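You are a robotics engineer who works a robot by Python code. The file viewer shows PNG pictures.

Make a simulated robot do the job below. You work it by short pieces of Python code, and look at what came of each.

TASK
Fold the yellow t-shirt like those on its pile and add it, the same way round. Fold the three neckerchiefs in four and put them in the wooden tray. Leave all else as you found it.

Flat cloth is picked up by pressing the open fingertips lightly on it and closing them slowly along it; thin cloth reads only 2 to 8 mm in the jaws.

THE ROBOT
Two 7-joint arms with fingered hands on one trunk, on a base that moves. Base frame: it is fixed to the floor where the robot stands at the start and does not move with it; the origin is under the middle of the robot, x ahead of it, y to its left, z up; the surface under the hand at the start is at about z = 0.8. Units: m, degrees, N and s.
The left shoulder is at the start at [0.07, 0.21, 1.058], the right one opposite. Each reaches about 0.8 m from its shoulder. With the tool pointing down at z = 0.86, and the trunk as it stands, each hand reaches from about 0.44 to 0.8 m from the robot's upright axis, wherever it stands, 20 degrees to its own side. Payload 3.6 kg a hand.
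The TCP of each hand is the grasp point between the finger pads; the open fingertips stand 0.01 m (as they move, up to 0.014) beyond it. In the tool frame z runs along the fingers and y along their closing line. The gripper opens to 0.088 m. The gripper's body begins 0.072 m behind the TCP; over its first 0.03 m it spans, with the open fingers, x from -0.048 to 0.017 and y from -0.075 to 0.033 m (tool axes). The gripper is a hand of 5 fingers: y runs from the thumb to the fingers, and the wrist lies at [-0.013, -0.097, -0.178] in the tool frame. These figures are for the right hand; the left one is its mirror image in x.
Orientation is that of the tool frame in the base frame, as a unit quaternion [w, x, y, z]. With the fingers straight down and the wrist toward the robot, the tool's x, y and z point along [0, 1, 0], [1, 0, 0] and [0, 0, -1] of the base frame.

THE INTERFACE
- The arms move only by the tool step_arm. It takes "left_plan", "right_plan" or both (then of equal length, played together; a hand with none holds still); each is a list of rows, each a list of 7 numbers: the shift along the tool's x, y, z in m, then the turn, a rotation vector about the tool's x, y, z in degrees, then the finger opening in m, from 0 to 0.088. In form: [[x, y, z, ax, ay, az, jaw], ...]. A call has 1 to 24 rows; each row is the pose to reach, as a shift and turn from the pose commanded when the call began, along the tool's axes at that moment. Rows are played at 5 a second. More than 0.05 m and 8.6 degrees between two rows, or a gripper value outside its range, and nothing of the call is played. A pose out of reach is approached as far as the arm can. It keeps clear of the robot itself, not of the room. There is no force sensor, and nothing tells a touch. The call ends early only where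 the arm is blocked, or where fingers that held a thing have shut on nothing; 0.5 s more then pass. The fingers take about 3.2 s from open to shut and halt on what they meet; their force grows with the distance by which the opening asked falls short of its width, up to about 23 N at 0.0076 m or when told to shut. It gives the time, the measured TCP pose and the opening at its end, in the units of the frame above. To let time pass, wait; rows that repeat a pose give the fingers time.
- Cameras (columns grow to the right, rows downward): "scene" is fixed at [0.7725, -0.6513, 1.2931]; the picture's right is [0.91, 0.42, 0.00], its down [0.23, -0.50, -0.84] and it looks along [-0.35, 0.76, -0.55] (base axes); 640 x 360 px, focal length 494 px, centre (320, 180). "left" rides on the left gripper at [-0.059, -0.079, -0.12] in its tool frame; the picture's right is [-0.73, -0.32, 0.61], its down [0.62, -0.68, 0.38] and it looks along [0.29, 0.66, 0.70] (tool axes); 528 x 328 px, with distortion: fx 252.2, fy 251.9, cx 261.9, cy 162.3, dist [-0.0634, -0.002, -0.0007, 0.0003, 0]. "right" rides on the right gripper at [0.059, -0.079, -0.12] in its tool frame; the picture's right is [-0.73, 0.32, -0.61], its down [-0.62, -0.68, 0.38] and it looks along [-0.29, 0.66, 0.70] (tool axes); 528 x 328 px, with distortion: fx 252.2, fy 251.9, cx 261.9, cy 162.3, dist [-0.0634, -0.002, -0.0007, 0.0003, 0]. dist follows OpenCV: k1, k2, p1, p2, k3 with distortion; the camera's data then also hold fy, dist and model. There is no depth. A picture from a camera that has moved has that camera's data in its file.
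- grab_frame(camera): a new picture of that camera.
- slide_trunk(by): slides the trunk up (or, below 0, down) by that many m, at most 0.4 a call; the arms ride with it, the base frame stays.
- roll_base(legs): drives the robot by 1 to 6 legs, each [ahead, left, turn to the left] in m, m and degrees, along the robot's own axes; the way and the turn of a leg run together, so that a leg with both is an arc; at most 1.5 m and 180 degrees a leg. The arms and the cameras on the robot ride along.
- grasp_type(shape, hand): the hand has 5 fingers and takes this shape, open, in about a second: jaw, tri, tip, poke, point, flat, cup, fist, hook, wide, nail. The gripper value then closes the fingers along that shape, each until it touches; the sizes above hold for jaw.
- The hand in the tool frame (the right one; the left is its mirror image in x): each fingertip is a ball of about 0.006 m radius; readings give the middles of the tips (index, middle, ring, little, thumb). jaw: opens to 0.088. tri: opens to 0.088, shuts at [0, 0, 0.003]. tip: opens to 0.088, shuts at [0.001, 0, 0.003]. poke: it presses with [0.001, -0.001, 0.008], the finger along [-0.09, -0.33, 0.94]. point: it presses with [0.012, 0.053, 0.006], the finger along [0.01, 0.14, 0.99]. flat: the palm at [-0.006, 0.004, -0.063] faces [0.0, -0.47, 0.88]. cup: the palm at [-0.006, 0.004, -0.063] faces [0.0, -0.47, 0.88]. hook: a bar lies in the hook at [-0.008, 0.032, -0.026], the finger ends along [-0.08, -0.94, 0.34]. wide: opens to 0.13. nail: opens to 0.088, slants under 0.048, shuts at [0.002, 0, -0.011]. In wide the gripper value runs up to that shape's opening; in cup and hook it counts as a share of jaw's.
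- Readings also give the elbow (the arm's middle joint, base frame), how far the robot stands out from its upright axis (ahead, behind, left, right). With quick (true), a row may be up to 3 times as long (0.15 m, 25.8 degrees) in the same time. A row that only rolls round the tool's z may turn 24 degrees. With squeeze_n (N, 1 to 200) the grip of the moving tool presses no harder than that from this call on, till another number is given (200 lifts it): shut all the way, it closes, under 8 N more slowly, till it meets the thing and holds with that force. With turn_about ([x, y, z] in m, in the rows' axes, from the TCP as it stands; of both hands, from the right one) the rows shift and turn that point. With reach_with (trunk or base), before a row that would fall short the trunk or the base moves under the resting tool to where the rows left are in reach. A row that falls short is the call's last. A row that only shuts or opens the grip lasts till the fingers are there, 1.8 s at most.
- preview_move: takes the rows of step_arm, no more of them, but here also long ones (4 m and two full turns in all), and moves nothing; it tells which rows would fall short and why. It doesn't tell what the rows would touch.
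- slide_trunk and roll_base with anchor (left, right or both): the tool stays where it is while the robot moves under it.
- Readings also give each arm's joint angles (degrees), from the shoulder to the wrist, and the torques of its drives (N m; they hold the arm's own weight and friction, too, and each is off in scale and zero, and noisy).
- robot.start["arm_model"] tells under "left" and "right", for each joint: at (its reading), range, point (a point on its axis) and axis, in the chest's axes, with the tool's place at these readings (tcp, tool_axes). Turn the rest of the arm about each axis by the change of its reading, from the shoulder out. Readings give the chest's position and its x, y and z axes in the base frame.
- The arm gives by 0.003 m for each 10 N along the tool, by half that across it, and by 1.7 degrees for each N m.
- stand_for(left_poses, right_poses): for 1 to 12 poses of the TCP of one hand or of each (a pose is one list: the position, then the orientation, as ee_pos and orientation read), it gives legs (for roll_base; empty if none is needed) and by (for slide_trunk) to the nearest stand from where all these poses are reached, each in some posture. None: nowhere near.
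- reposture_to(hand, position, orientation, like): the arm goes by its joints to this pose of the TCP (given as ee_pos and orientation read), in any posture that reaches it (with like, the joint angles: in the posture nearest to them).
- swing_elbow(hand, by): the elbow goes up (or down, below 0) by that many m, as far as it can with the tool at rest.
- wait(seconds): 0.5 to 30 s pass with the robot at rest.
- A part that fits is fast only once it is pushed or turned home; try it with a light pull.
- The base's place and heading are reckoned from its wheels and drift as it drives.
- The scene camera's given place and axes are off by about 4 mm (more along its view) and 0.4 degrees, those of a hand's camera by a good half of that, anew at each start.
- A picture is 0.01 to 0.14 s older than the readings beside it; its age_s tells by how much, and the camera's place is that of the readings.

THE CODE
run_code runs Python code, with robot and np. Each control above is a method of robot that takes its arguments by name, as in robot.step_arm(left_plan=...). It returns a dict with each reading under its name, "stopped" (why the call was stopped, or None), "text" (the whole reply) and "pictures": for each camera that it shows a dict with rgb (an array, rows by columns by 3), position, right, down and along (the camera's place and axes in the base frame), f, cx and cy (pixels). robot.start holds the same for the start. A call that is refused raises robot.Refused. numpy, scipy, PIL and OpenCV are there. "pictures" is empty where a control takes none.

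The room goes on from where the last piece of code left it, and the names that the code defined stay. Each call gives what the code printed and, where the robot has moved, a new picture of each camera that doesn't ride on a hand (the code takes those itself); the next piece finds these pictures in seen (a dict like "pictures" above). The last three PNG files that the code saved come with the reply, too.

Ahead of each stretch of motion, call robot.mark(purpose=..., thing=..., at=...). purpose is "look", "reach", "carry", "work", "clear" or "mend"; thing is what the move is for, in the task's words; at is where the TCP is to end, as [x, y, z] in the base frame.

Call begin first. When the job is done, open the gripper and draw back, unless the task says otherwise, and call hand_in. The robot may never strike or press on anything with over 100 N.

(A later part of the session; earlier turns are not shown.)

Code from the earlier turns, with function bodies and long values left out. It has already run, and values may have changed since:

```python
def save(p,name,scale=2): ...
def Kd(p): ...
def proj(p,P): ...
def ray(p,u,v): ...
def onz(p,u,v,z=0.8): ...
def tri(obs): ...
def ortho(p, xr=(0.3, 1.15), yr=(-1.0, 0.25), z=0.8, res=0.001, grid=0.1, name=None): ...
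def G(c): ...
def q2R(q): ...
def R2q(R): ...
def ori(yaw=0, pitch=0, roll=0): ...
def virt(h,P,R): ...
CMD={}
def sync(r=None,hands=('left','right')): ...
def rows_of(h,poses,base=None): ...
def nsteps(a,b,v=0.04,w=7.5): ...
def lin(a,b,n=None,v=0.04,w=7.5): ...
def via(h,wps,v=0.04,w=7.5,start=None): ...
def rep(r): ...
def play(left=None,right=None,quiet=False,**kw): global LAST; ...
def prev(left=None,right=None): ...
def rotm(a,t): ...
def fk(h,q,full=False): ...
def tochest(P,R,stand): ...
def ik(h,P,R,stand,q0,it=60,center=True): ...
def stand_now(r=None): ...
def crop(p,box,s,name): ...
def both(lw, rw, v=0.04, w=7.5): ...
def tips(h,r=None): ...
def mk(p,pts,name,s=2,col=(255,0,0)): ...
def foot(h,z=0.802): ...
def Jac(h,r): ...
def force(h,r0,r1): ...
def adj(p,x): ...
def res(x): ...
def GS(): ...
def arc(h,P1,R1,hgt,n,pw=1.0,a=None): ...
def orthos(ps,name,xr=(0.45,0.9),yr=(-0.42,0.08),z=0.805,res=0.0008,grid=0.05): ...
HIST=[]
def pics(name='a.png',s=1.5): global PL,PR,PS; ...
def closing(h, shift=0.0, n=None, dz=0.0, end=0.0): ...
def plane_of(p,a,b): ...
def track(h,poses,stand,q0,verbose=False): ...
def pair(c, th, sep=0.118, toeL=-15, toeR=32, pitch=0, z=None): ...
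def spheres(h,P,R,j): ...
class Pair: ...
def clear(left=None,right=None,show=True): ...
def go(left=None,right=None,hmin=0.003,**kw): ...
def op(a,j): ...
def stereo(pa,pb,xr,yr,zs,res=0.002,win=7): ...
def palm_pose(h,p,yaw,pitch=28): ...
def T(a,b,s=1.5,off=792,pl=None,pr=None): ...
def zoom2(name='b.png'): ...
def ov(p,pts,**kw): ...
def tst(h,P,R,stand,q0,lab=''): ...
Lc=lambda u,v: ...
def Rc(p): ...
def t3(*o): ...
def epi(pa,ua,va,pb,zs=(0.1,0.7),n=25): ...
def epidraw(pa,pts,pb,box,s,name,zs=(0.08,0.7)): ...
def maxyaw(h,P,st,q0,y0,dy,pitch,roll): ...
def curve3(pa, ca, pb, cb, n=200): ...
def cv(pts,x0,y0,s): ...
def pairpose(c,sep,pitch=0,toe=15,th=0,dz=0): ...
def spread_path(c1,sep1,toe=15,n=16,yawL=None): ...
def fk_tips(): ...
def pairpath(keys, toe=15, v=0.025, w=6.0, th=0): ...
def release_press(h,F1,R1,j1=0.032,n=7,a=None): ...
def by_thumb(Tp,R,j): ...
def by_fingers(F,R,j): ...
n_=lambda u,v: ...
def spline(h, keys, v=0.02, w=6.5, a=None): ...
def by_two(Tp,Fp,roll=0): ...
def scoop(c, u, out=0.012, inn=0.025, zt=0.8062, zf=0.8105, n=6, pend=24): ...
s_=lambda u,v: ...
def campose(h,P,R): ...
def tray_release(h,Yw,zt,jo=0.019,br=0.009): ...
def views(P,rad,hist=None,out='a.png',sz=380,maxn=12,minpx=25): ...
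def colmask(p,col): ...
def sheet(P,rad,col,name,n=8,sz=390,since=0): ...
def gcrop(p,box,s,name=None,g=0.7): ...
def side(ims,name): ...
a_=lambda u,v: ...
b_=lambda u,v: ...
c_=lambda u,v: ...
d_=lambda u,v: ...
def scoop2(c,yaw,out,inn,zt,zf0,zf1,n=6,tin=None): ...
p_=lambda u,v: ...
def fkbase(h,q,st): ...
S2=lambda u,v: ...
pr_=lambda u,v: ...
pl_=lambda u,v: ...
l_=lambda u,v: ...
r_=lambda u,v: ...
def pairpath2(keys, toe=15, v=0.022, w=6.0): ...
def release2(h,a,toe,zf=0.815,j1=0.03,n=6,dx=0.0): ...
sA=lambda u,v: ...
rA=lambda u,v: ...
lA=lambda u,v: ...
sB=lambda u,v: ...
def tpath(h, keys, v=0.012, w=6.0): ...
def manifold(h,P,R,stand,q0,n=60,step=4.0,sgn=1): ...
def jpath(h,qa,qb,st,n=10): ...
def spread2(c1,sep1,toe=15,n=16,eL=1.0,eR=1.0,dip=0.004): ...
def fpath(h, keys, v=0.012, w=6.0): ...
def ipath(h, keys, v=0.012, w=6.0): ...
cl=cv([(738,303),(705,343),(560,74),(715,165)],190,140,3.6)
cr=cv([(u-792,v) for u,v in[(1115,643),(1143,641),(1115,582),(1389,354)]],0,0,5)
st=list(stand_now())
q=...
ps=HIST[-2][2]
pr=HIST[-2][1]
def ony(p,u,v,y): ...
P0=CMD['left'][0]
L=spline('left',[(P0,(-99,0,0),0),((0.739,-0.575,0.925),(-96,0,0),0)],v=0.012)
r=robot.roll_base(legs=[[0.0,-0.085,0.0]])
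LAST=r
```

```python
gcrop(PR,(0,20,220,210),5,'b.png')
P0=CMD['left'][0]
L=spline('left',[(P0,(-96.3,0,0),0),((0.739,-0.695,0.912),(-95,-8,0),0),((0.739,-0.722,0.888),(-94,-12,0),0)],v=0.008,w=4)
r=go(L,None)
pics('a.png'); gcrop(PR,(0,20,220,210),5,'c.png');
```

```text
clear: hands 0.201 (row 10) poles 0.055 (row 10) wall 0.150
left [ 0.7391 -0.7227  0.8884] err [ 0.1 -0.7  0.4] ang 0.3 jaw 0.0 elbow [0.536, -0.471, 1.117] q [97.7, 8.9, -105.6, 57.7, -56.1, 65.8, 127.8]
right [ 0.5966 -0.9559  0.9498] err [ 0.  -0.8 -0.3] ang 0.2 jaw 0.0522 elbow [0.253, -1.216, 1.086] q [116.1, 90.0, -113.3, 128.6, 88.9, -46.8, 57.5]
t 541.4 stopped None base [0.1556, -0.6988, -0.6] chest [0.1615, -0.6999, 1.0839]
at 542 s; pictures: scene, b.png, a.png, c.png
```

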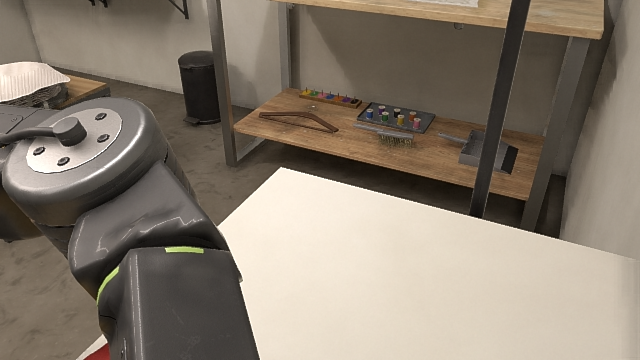

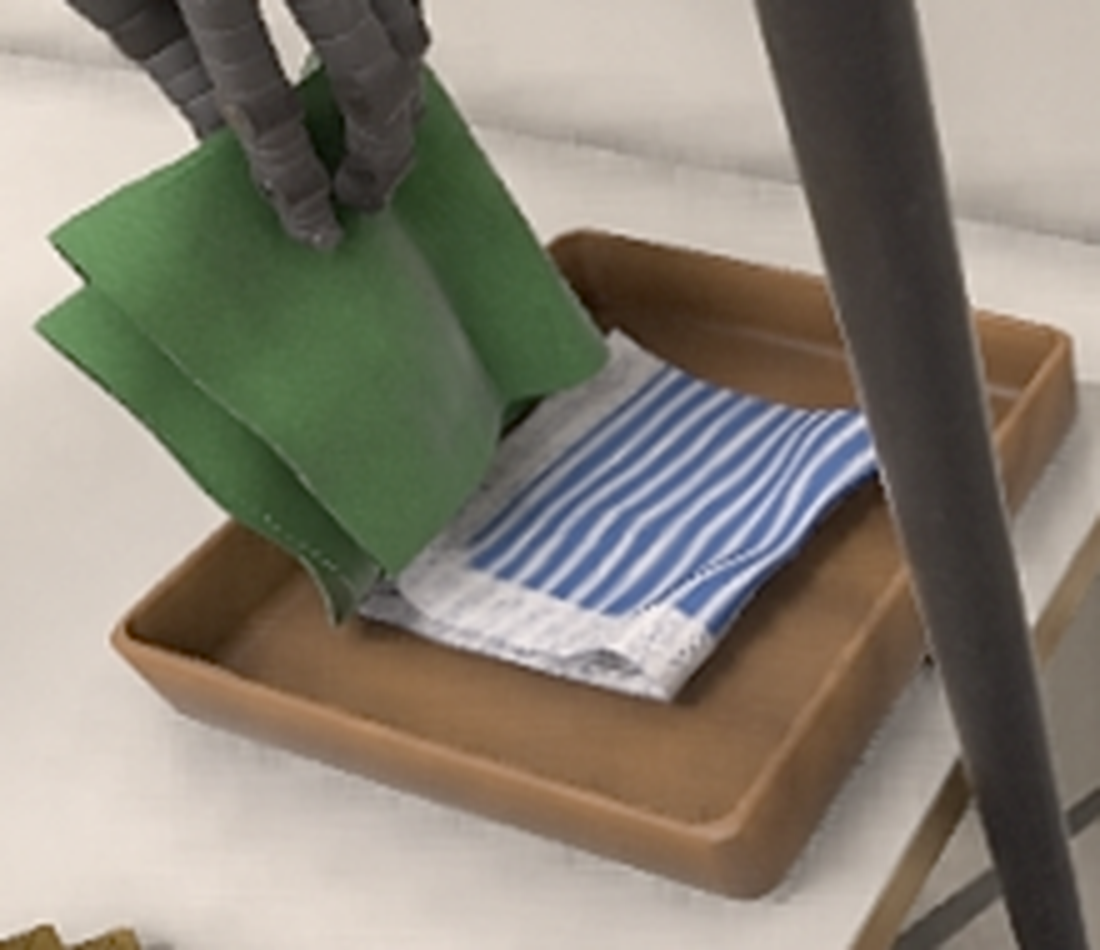

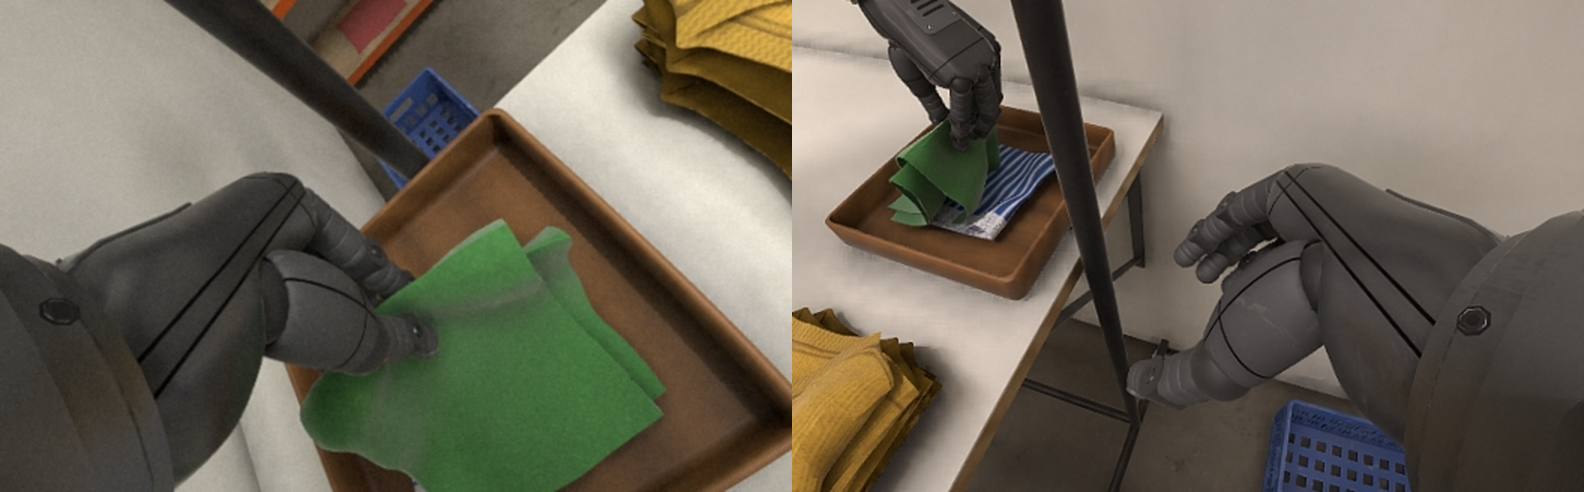

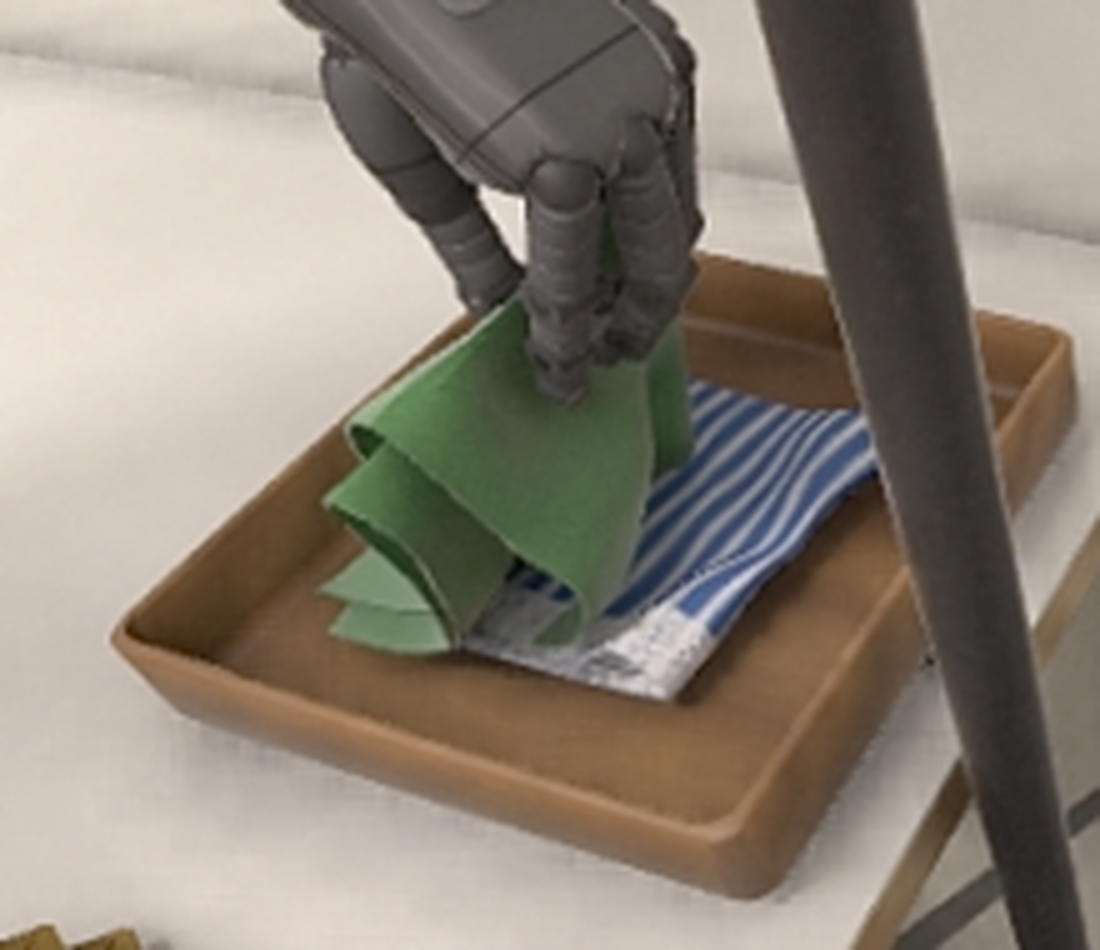

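```python
P0=CMD['left'][0]
L=spline('left',[(P0,(-94,-12,0),0),((0.739,-0.708,0.904),(-94,-22,0),0),((0.739,-0.697,0.903),(-94,-30,0),0),((0.739,-0.702,0.885),(-94,-32,0),0)],v=0.008,w=4)
clear(L,None); prev(L); track('left',L[::2],stand_now(),LAST['left_joint angles'],True);
```

```text
clear: hands 0.197 (row 8) poles 0.051 (row 8) wall 0.158
every row is in reach
left fingertips at the last pose, as now bent (base frame): [[0.732, -0.704, 0.879], [0.751, -0.703, 0.879], [0.762, -0.702, 0.885], [0.774, -0.711, 0.893], [0.739, -0.693, 0.886]]
  [ 0.739 -0.719  0.894] [  99.    8. -108.   57.  -55.   67.  128.] e0.000 a0.0 m14
  [ 0.739 -0.711  0.903] [ 102.    5. -111.   55.  -55.   70.  129.] e0.000 a0.0 m11
  [ 0.739 -0.699  0.904] [ 104.    2. -115.   53.  -57.   74.  130.] e0.000 a0.0 m7
  [ 0.739 -0.697  0.899] [ 103.    0. -116.   51.  -58.   75.  131.] e0.000 a0.0 m6
  [ 0.739 -0.702  0.885] [ 102.   -1. -116.   50.  -60.   75.  131.] e0.000 a0.0 m6
at 542 s; pictures: scene
```

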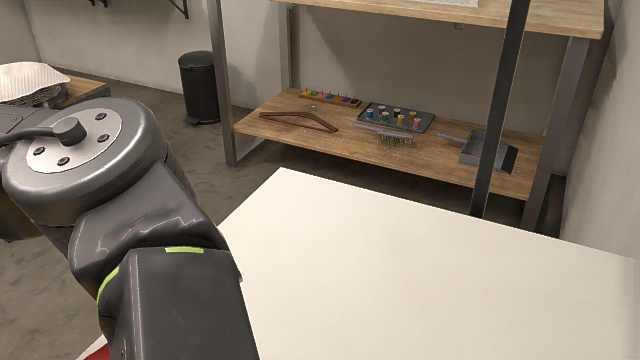

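```python
robot.mark(purpose='mend',thing='green neckerchief',at=[0.739,-0.702,0.885])
r=go(L,None)
pics('a.png'); gcrop(PR,(0,20,220,210),5,'c.png');
```

```text
clear: hands 0.197 (row 8) poles 0.051 (row 8) wall 0.158
left [ 0.7388 -0.7024  0.8847] err [-0.2 -0.4 -0.3] ang 0.1 jaw 0.0 elbow [0.533, -0.519, 1.132] q [101.2, -0.2, -113.9, 51.5, -62.2, 75.5, 132.7]
right [ 0.5966 -0.9558  0.9499] err [ 0.  -0.7 -0.2] ang 0.2 jaw 0.0522 elbow [0.253, -1.216, 1.086] q [116.2, 89.9, -113.3, 128.6, 88.9, -46.8, 57.6]
t 544.3 stopped None base [0.1556, -0.6988, -0.6] chest [0.1614, -0.7, 1.0839]
at 544 s; pictures: scene, a.png, c.png
```

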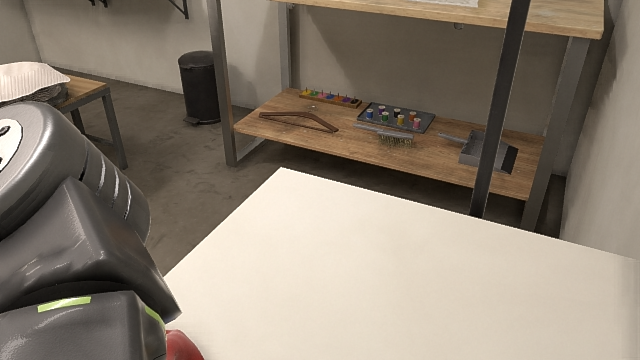

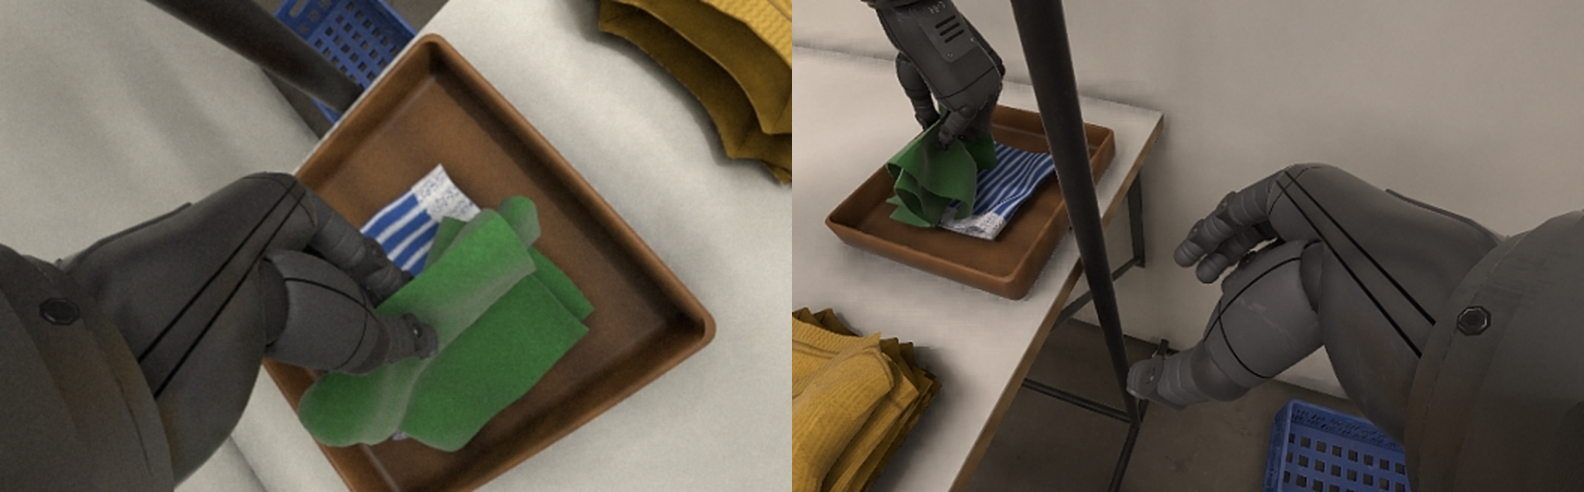

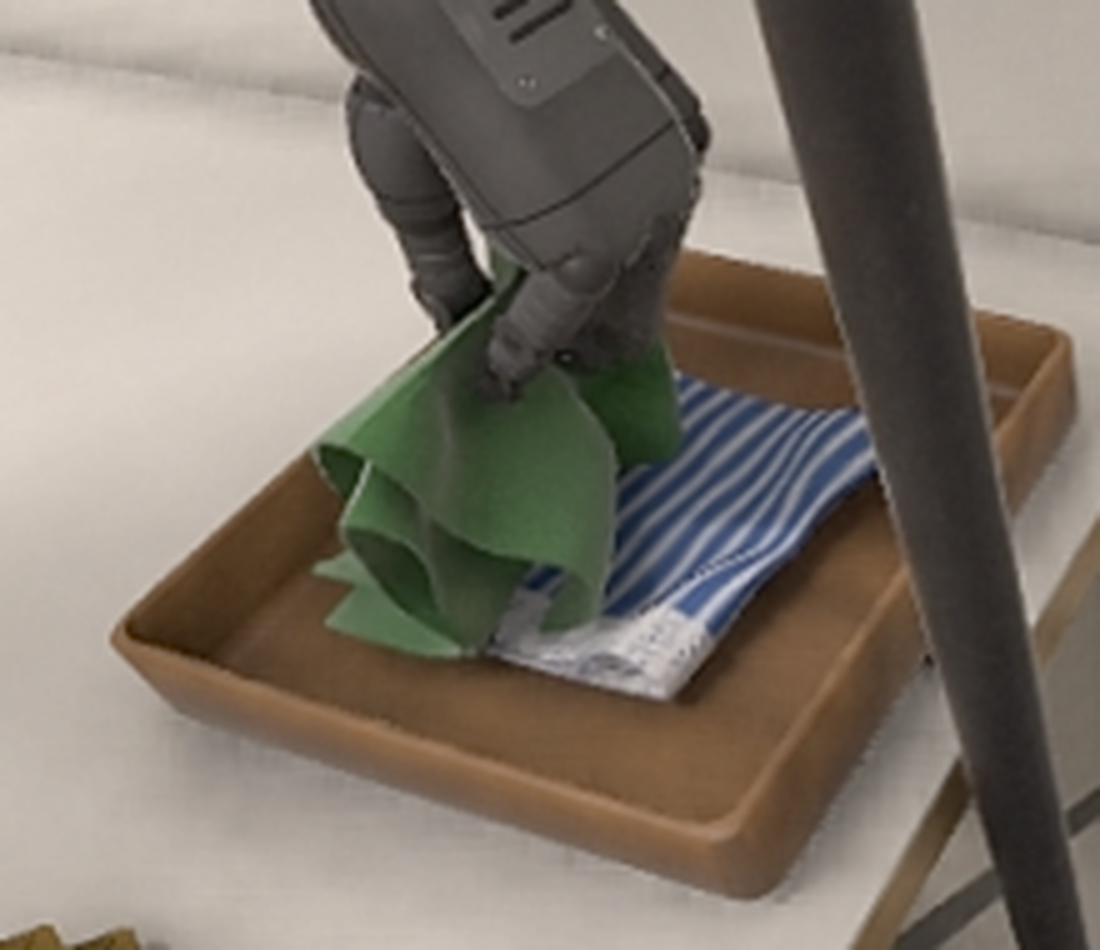

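```python
print(onz(PR,*cv([(540,630)],0,20,5)[0],0.817),onz(PR,*cv([(327,622)],0,20,5)[0],0.809))
P0=CMD['left'][0]
L=spline('left',[(P0,(-94,-32,0),0),((0.739,-0.690,0.908),(-94,-22,0),0),((0.739,-0.660,0.924),(-94,-14,0),0)],v=0.008,w=4)
r=go(L,None)
pics('a.png'); gcrop(PR,(0,20,220,210),5,'c.png');
```

```text
[ 0.70207122 -0.71279699  0.817     ] [ 0.69152359 -0.64067878  0.809     ]
clear: hands 0.201 (row 0) poles 0.055 (row 0) wall 0.158
left [ 0.7387 -0.6598  0.9239] err [-0.3  0.2 -0.1] ang 0.3 jaw 0.0 elbow [0.526, -0.424, 1.141] q [102.4, 17.8, -105.7, 64.6, -56.2, 70.2, 126.8]
right [ 0.5965 -0.9556  0.95  ] err [-0.1 -0.5 -0.1] ang 0.2 jaw 0.0522 elbow [0.253, -1.216, 1.086] q [116.1, 90.0, -113.4, 128.6, 89.0, -46.8, 57.4]
t 546.7 stopped None base [0.1556, -0.6988, -0.6] chest [0.1614, -0.6993, 1.0839]
at 547 s; pictures: scene, a.png, c.png
```

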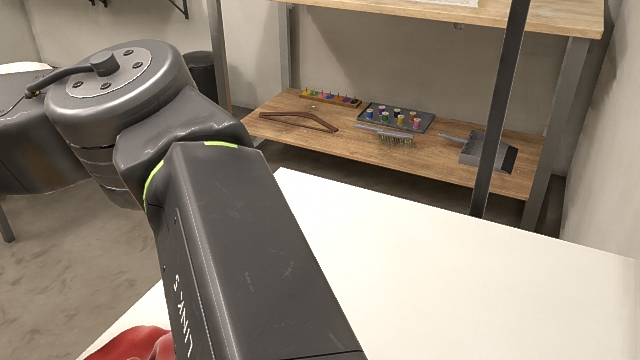

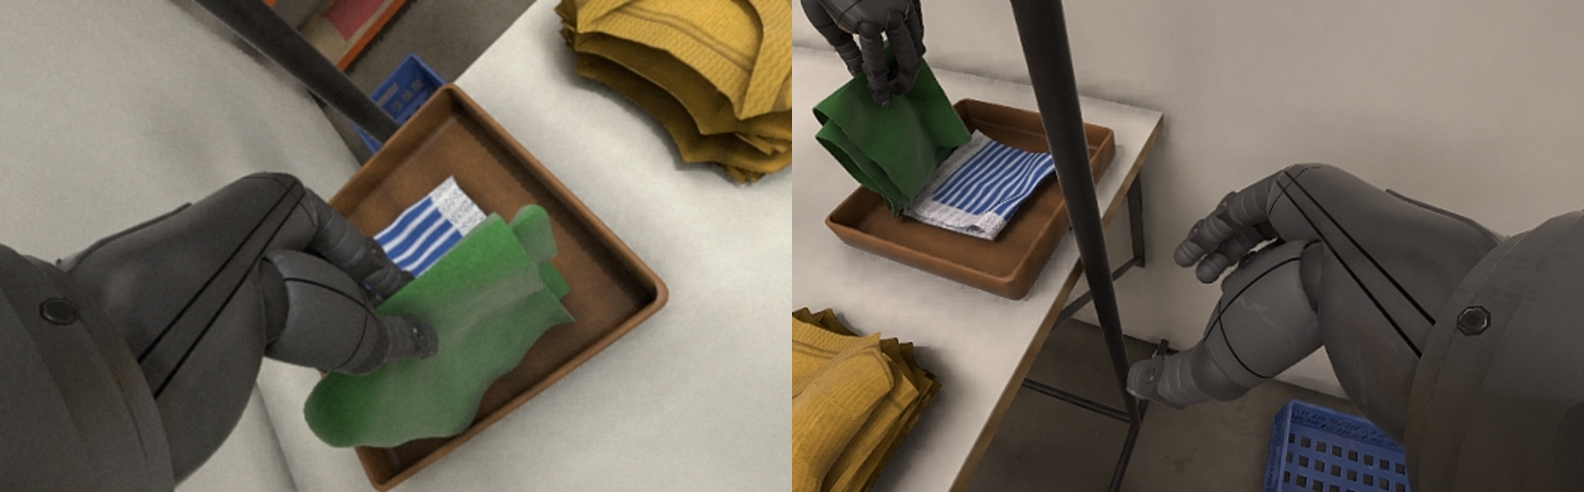

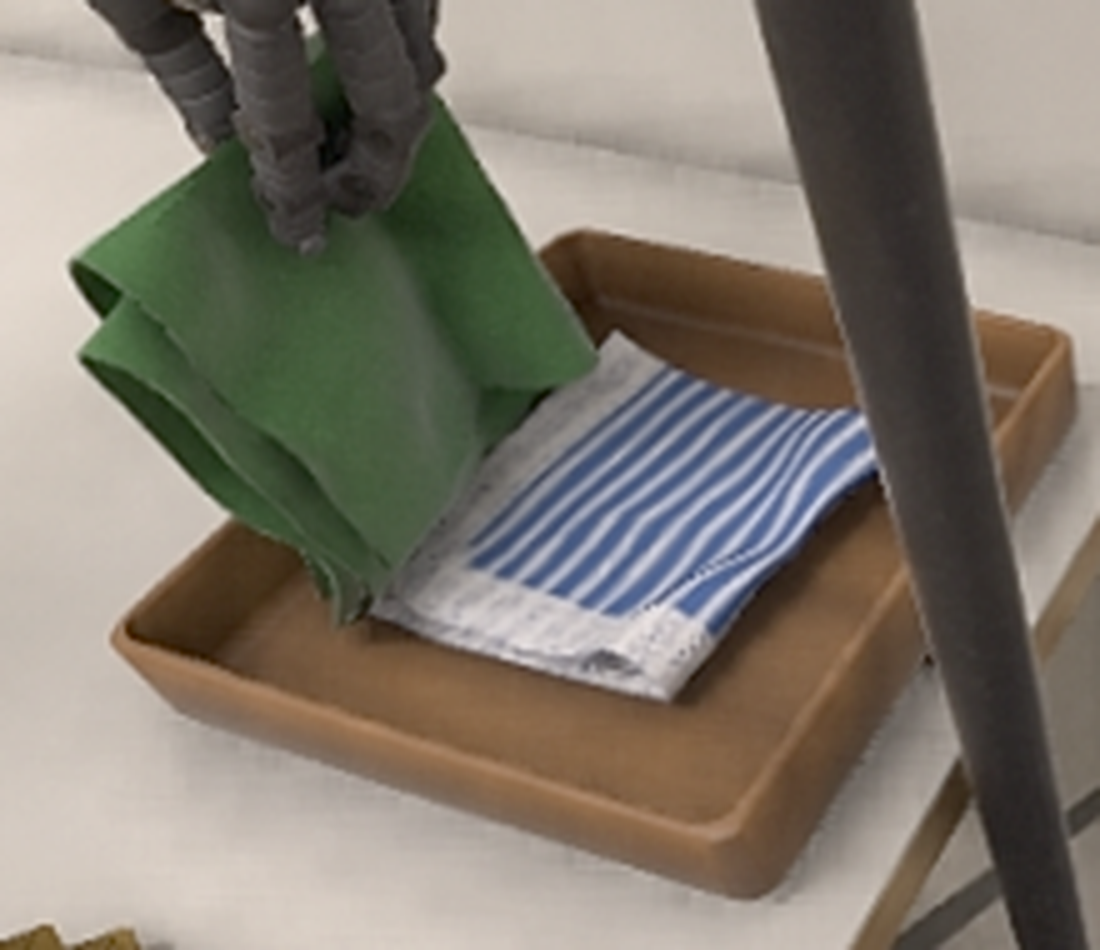

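```python
P0=CMD['left'][0]
L=spline('left',[(P0,(-94,-14,0),0),((0.739,-0.667,0.909),(-94,-17,0),0),((0.739,-0.683,0.891),(-94,-20,0),0),((0.739,-0.716,0.872),(-94,-21,0),0)],v=0.007,w=4)
robot.mark(purpose='carry',thing='green neckerchief',at=[0.739,-0.757,0.848])
r=go(L,None)
pics('a.png'); gcrop(PR,(0,20,220,210),5,'c.png');
```

```text
clear: hands 0.197 (row 13) poles 0.050 (row 13) wall 0.158
left [ 0.7387 -0.7159  0.872 ] err [-0.3  0.1  0. ] ang 0.4 jaw 0.0 elbow [0.537, -0.492, 1.118] q [98.1, 5.0, -109.3, 55.5, -60.1, 68.5, 130.3]
right [ 0.5966 -0.9559  0.9499] err [ 0.  -0.8 -0.2] ang 0.2 jaw 0.0522 elbow [0.253, -1.216, 1.086] q [116.2, 90.0, -113.3, 128.6, 88.9, -46.8, 57.6]
t 550.2 stopped None base [0.1556, -0.6988, -0.6] chest [0.1615, -0.7, 1.0839]
at 550 s; pictures: scene, a.png, c.png
```

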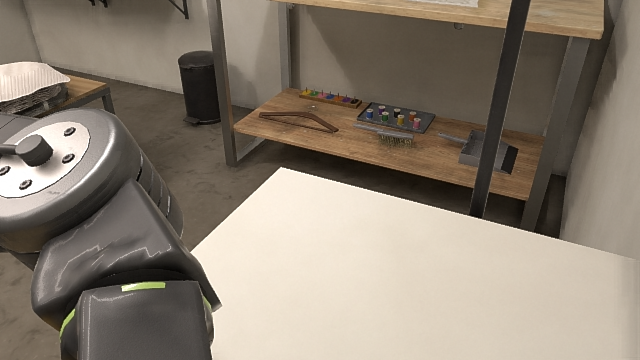

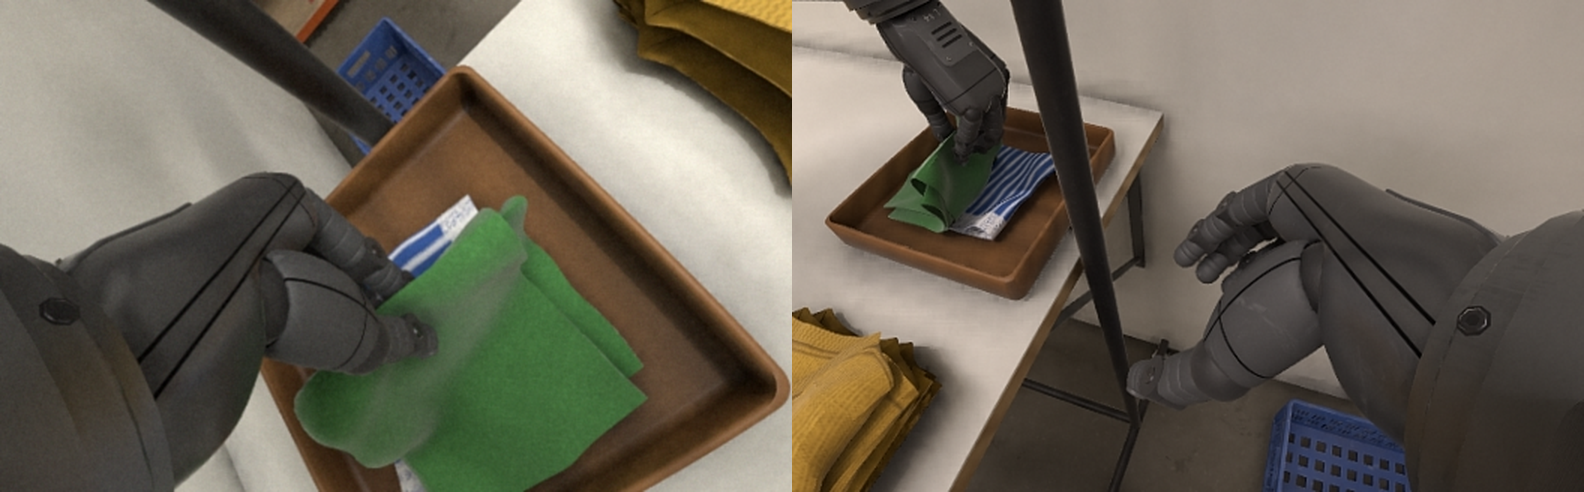

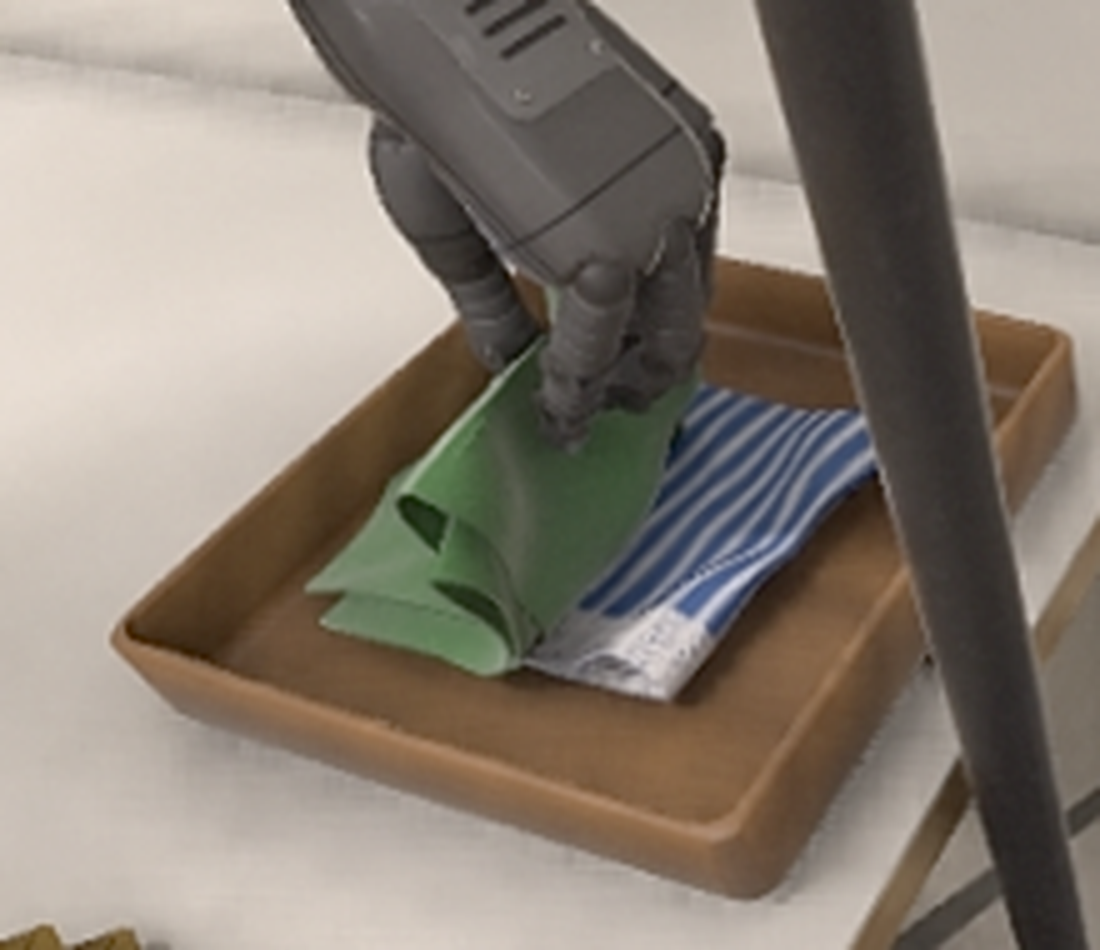

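```python
P0=CMD['left'][0]
L=spline('left',[(P0,(-94,-21,0),0),((0.739,-0.742,0.857),(-90,-20,0),0),((0.739,-0.760,0.846),(-87,-18,0),0)],v=0.007,w=4)
r=go(L,None)
pics('a.png'); gcrop(PR,(0,20,220,210),5,'c.png');
```

```text
clear: hands 0.168 (row 9) poles 0.013 (row 9) wall 0.160
left [ 0.7386 -0.7602  0.846 ] err [-0.4 -0.2  0. ] ang 0.3 jaw 0.0 elbow [0.536, -0.524, 1.099] q [94.7, -0.9, -109.8, 49.9, -60.6, 63.4, 137.4]
right [ 0.5966 -0.9559  0.9499] err [ 0.  -0.8 -0.2] ang 0.2 jaw 0.0522 elbow [0.253, -1.216, 1.086] q [116.2, 89.9, -113.3, 128.6, 88.9, -46.8, 57.6]
t 552.8 stopped None base [0.1556, -0.6988, -0.6] chest [0.1615, -0.7001, 1.0839]
at 553 s; pictures: scene, a.png, c.png
```

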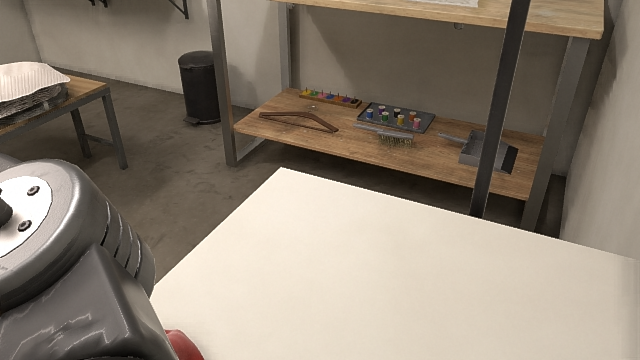

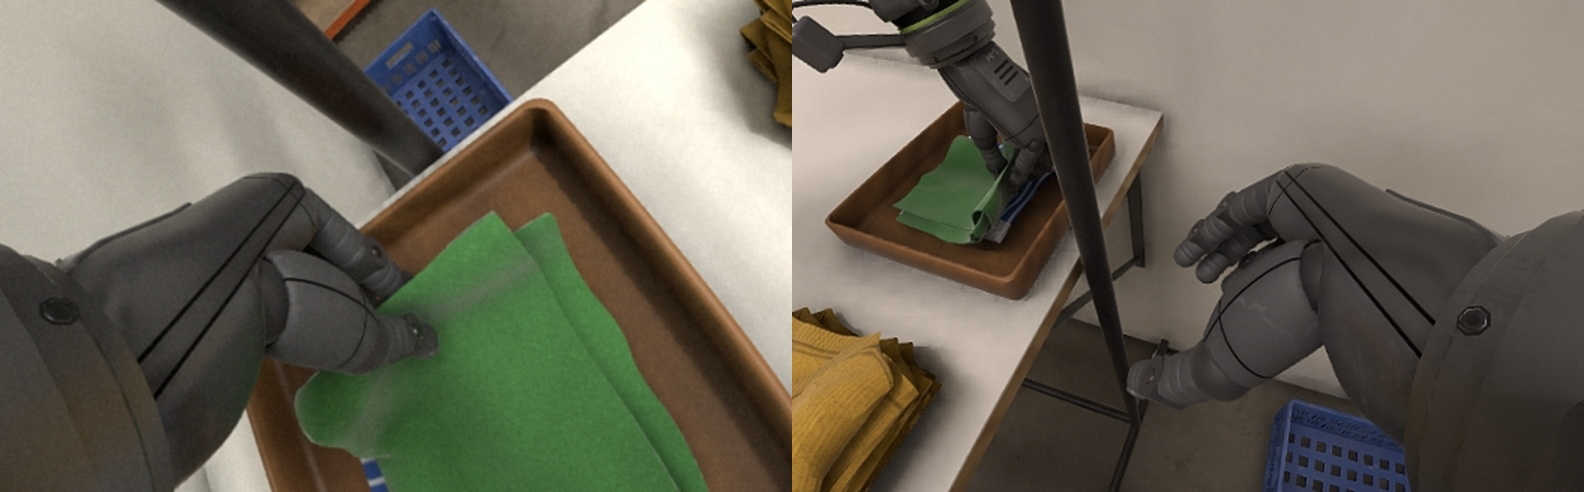

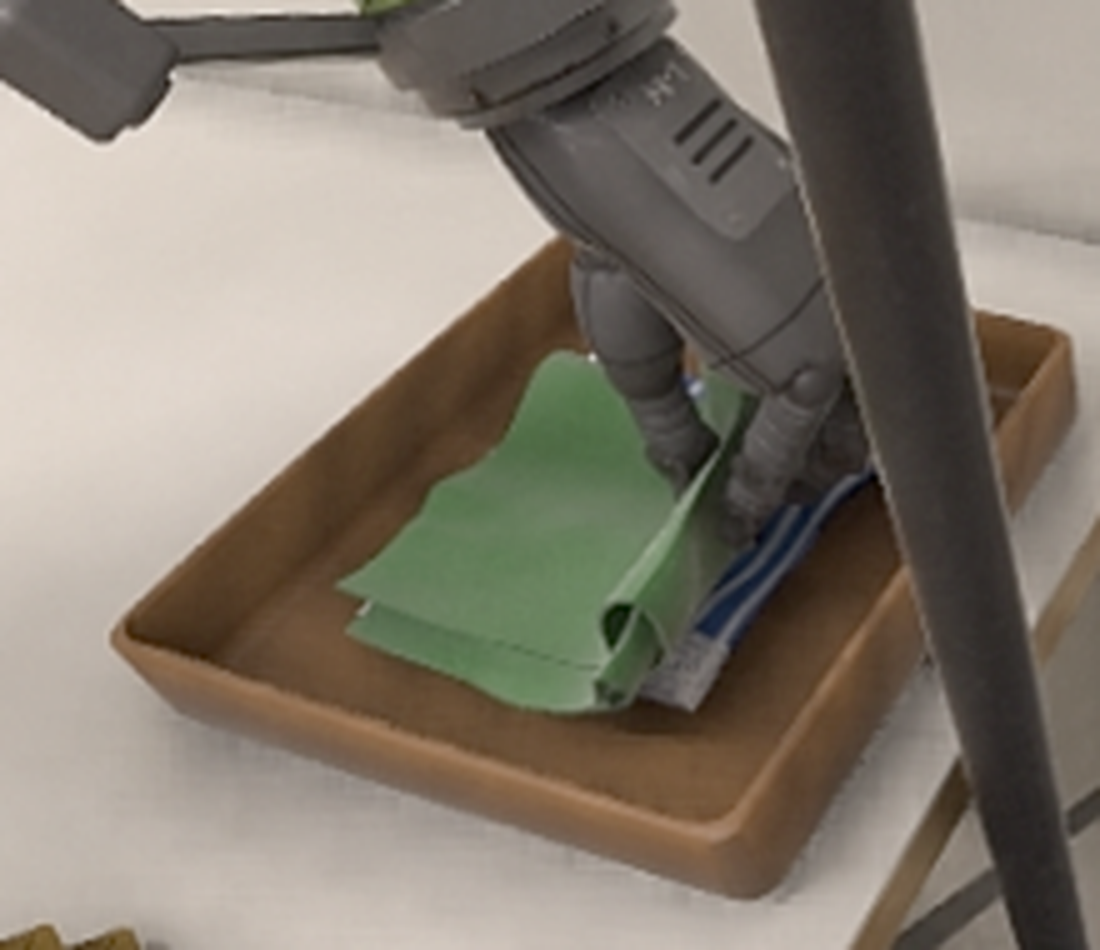

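```python
L=tray_release('left',-88,zt=0.835,jo=0.022,br=0.010)[1:]
robot.mark(purpose='clear',thing='green neckerchief',at=list(L[-1][0]))
r=go(L,None)
pics('a.png'); gcrop(PR,(0,20,220,210),5,'c.png');
```

```text
clear: hands 0.169 (row 0) poles 0.013 (row 0) wall 0.166
left [ 0.7384 -0.7666  0.8887] err [-0.7  0.4  0.1] ang 0.5 jaw 0.0227 elbow [0.533, -0.432, 1.072] q [88.3, 16.5, -94.8, 65.6, -51.7, 49.2, 125.6]
right [ 0.5964 -0.956   0.9499] err [-0.2 -0.9 -0.2] ang 0.2 jaw 0.0522 elbow [0.253, -1.216, 1.086] q [116.1, 90.0, -113.4, 128.6, 88.9, -46.8, 57.5]
t 555.4 stopped None base [0.1556, -0.6988, -0.6] chest [0.1612, -0.6998, 1.0839]
at 555 s; pictures: scene, a.png, c.png
```

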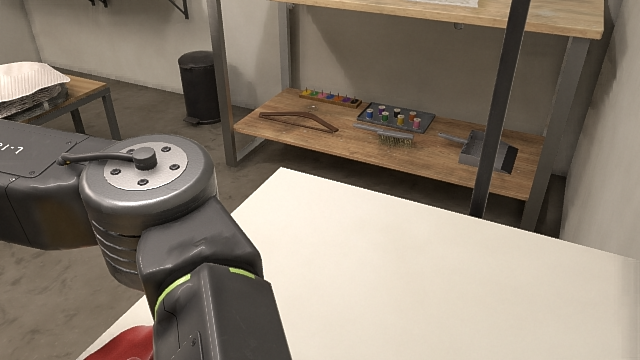

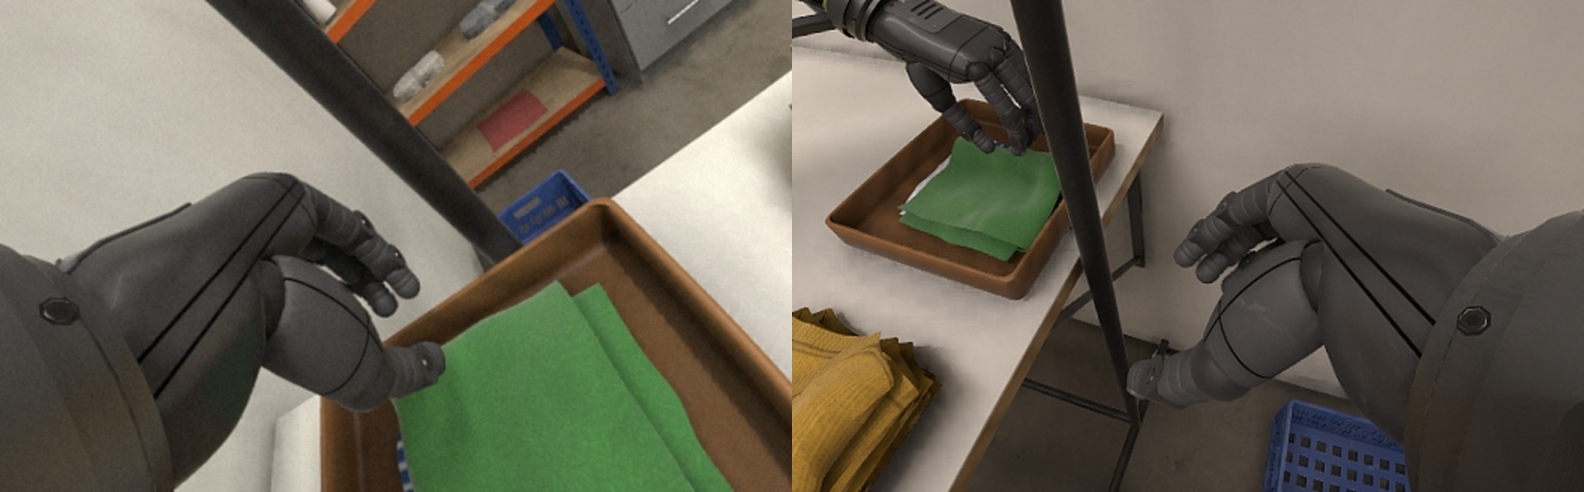

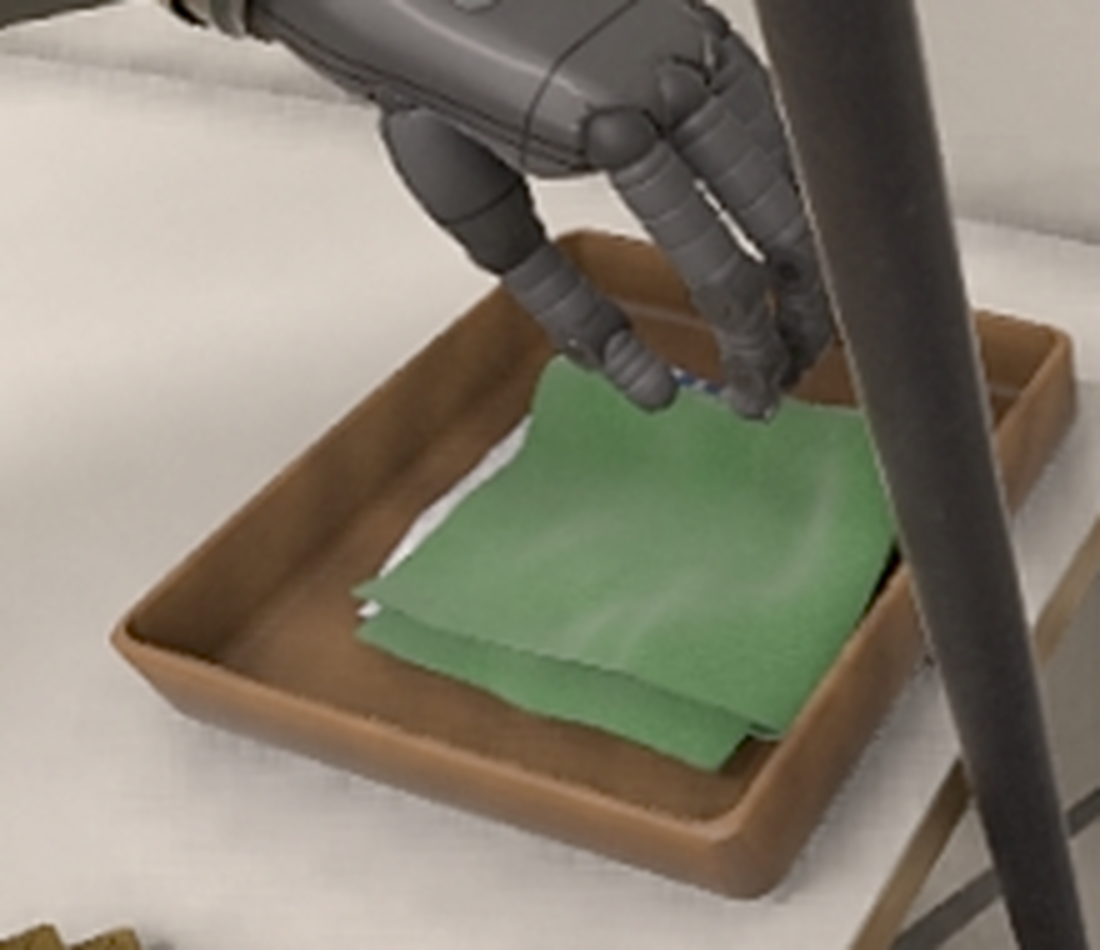

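```python
sheet((0.46,-0.45,0.815),0.12,'r','a.png',n=12)
orthos([PL,PR],'b.png',xr=(0.62,0.89),yr=(-0.83,-0.56),z=0.822,res=0.0004,grid=0.02)
```

```text
14 0 18568 (221, -96, 512, 194)
45 0 17217 (295, -136, 662, 231)
49 0 16983 (329, -33, 643, 282)
37 0 16404 (342, 25, 608, 291)
37 1 14666 (-22, -26, 203, 199)
49 1 11353 (2, -12, 227, 214)
47 1 9415 (21, -107, 290, 161)
34 0 9053 (163, 148, 392, 378)
142 1 6846 (273, 173, 464, 364)
28 1 5912 (-34, -9, 107, 132)
86 0 5741 (313, -23, 474, 139)
74 0 4275 (152, -7, 352, 193)
at 555 s; pictures: a.png, b.png
```

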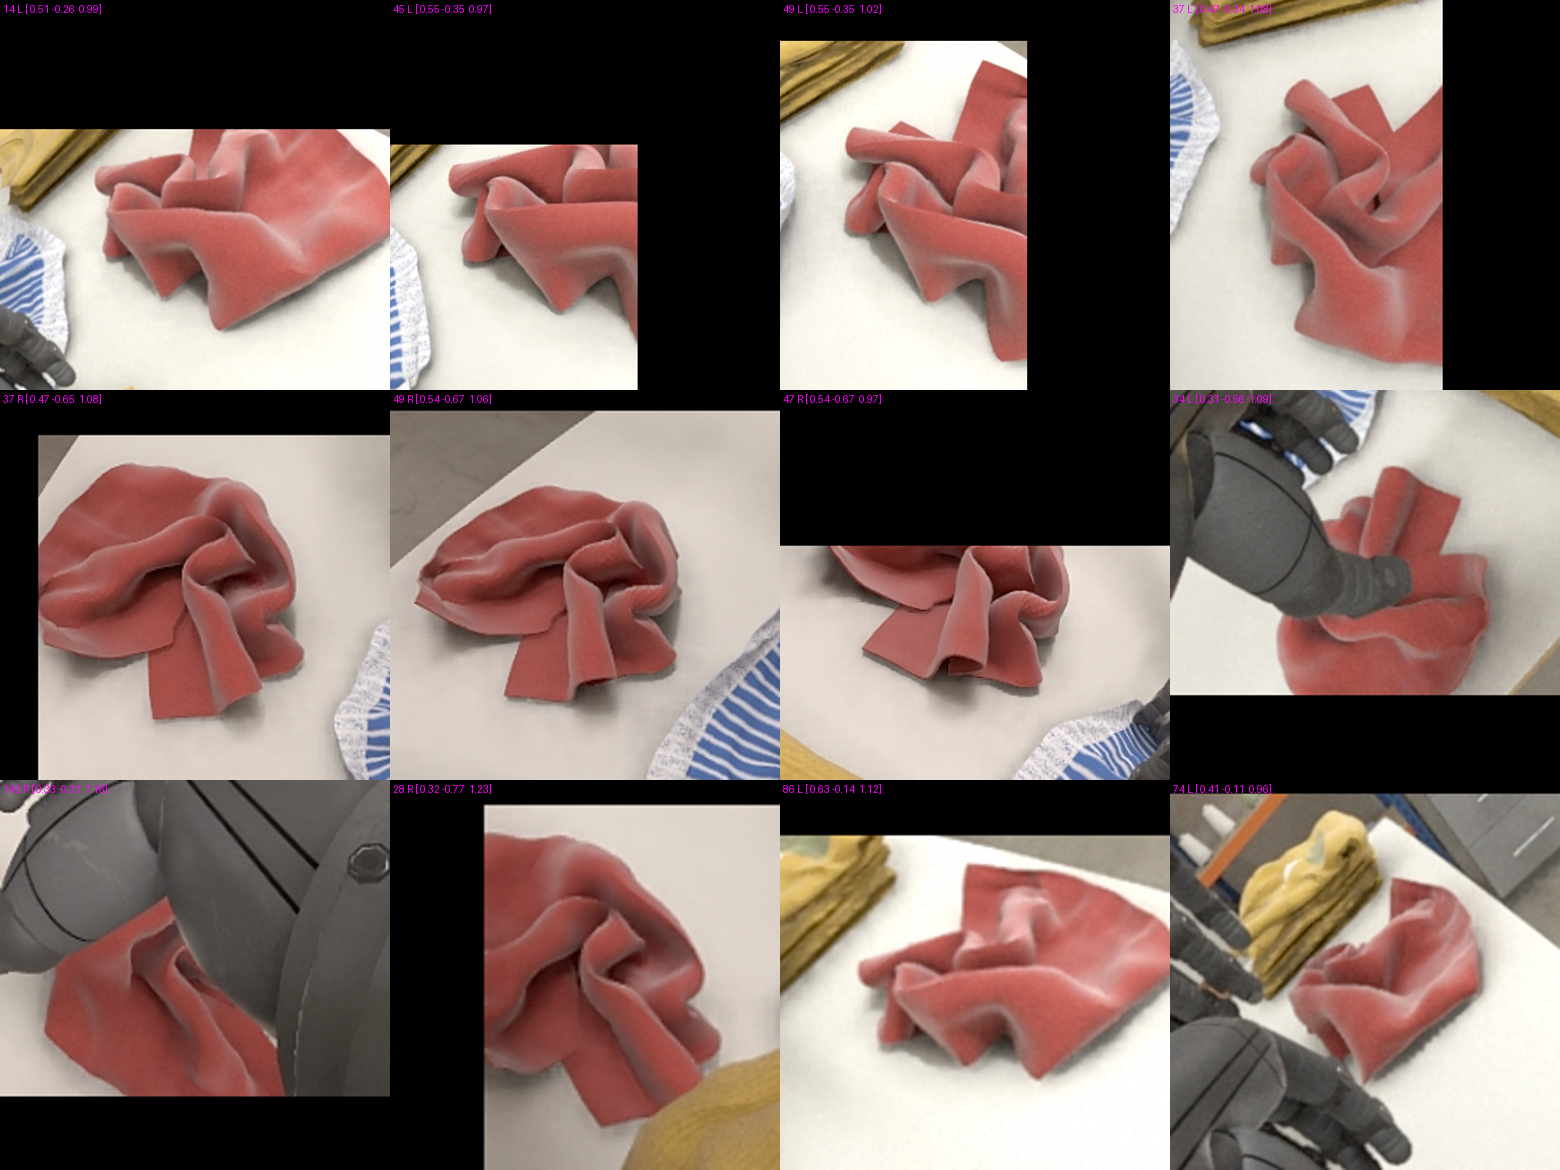

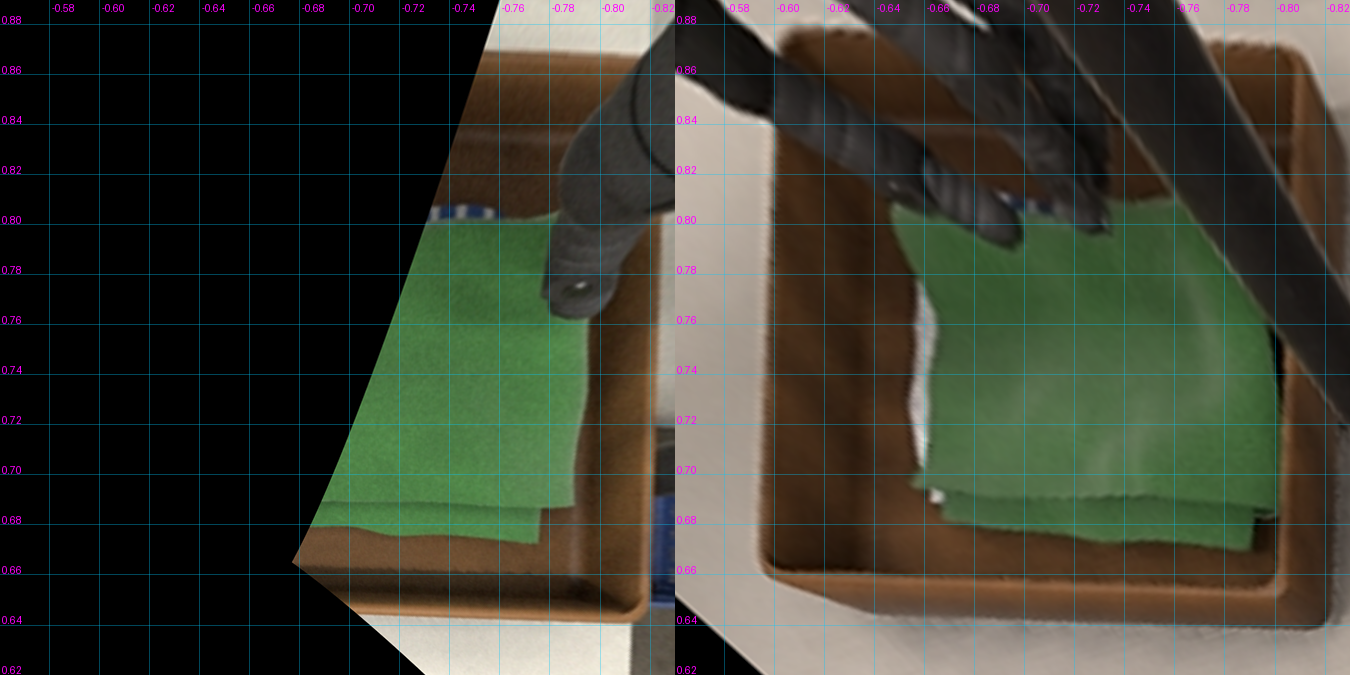

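```python
side([gcrop(HIST[49][1],(0,25,180,170),4.5),gcrop(HIST[47][1],(40,0,230,110),4.2)],'a.png')
side([gcrop(HIST[34][0],(230,170,380,328),4.6),gcrop(HIST[86][0],(340,0,474,110),6)],'b.png')
orthos([HIST[49][1],HIST[37][1]],'c.png',xr=(0.35,0.56),yr=(-0.58,-0.33),z=0.805,res=0.00033,grid=0.02)
vv=[(i,k,p['position'].round(2).tolist()) for i,k,uv,px,d,p in views((0.41,-0.52,0.81),0.04) if d<0.3]
print(vv)
```

```text
[(33, 0, [0.31, -0.56, 1.09]), (34, 0, [0.31, -0.56, 1.09]), (35, 0, [0.31, -0.56, 1.09]), (36, 0, [0.31, -0.56, 1.09]), (38, 1, [0.55, -0.68, 1.01]), (47, 1, [0.54, -0.67, 0.97]), (48, 1, [0.54, -0.67, 0.97]), (49, 0, [0.55, -0.35, 1.02])]
at 555 s; pictures: a.png, b.png, c.png
```

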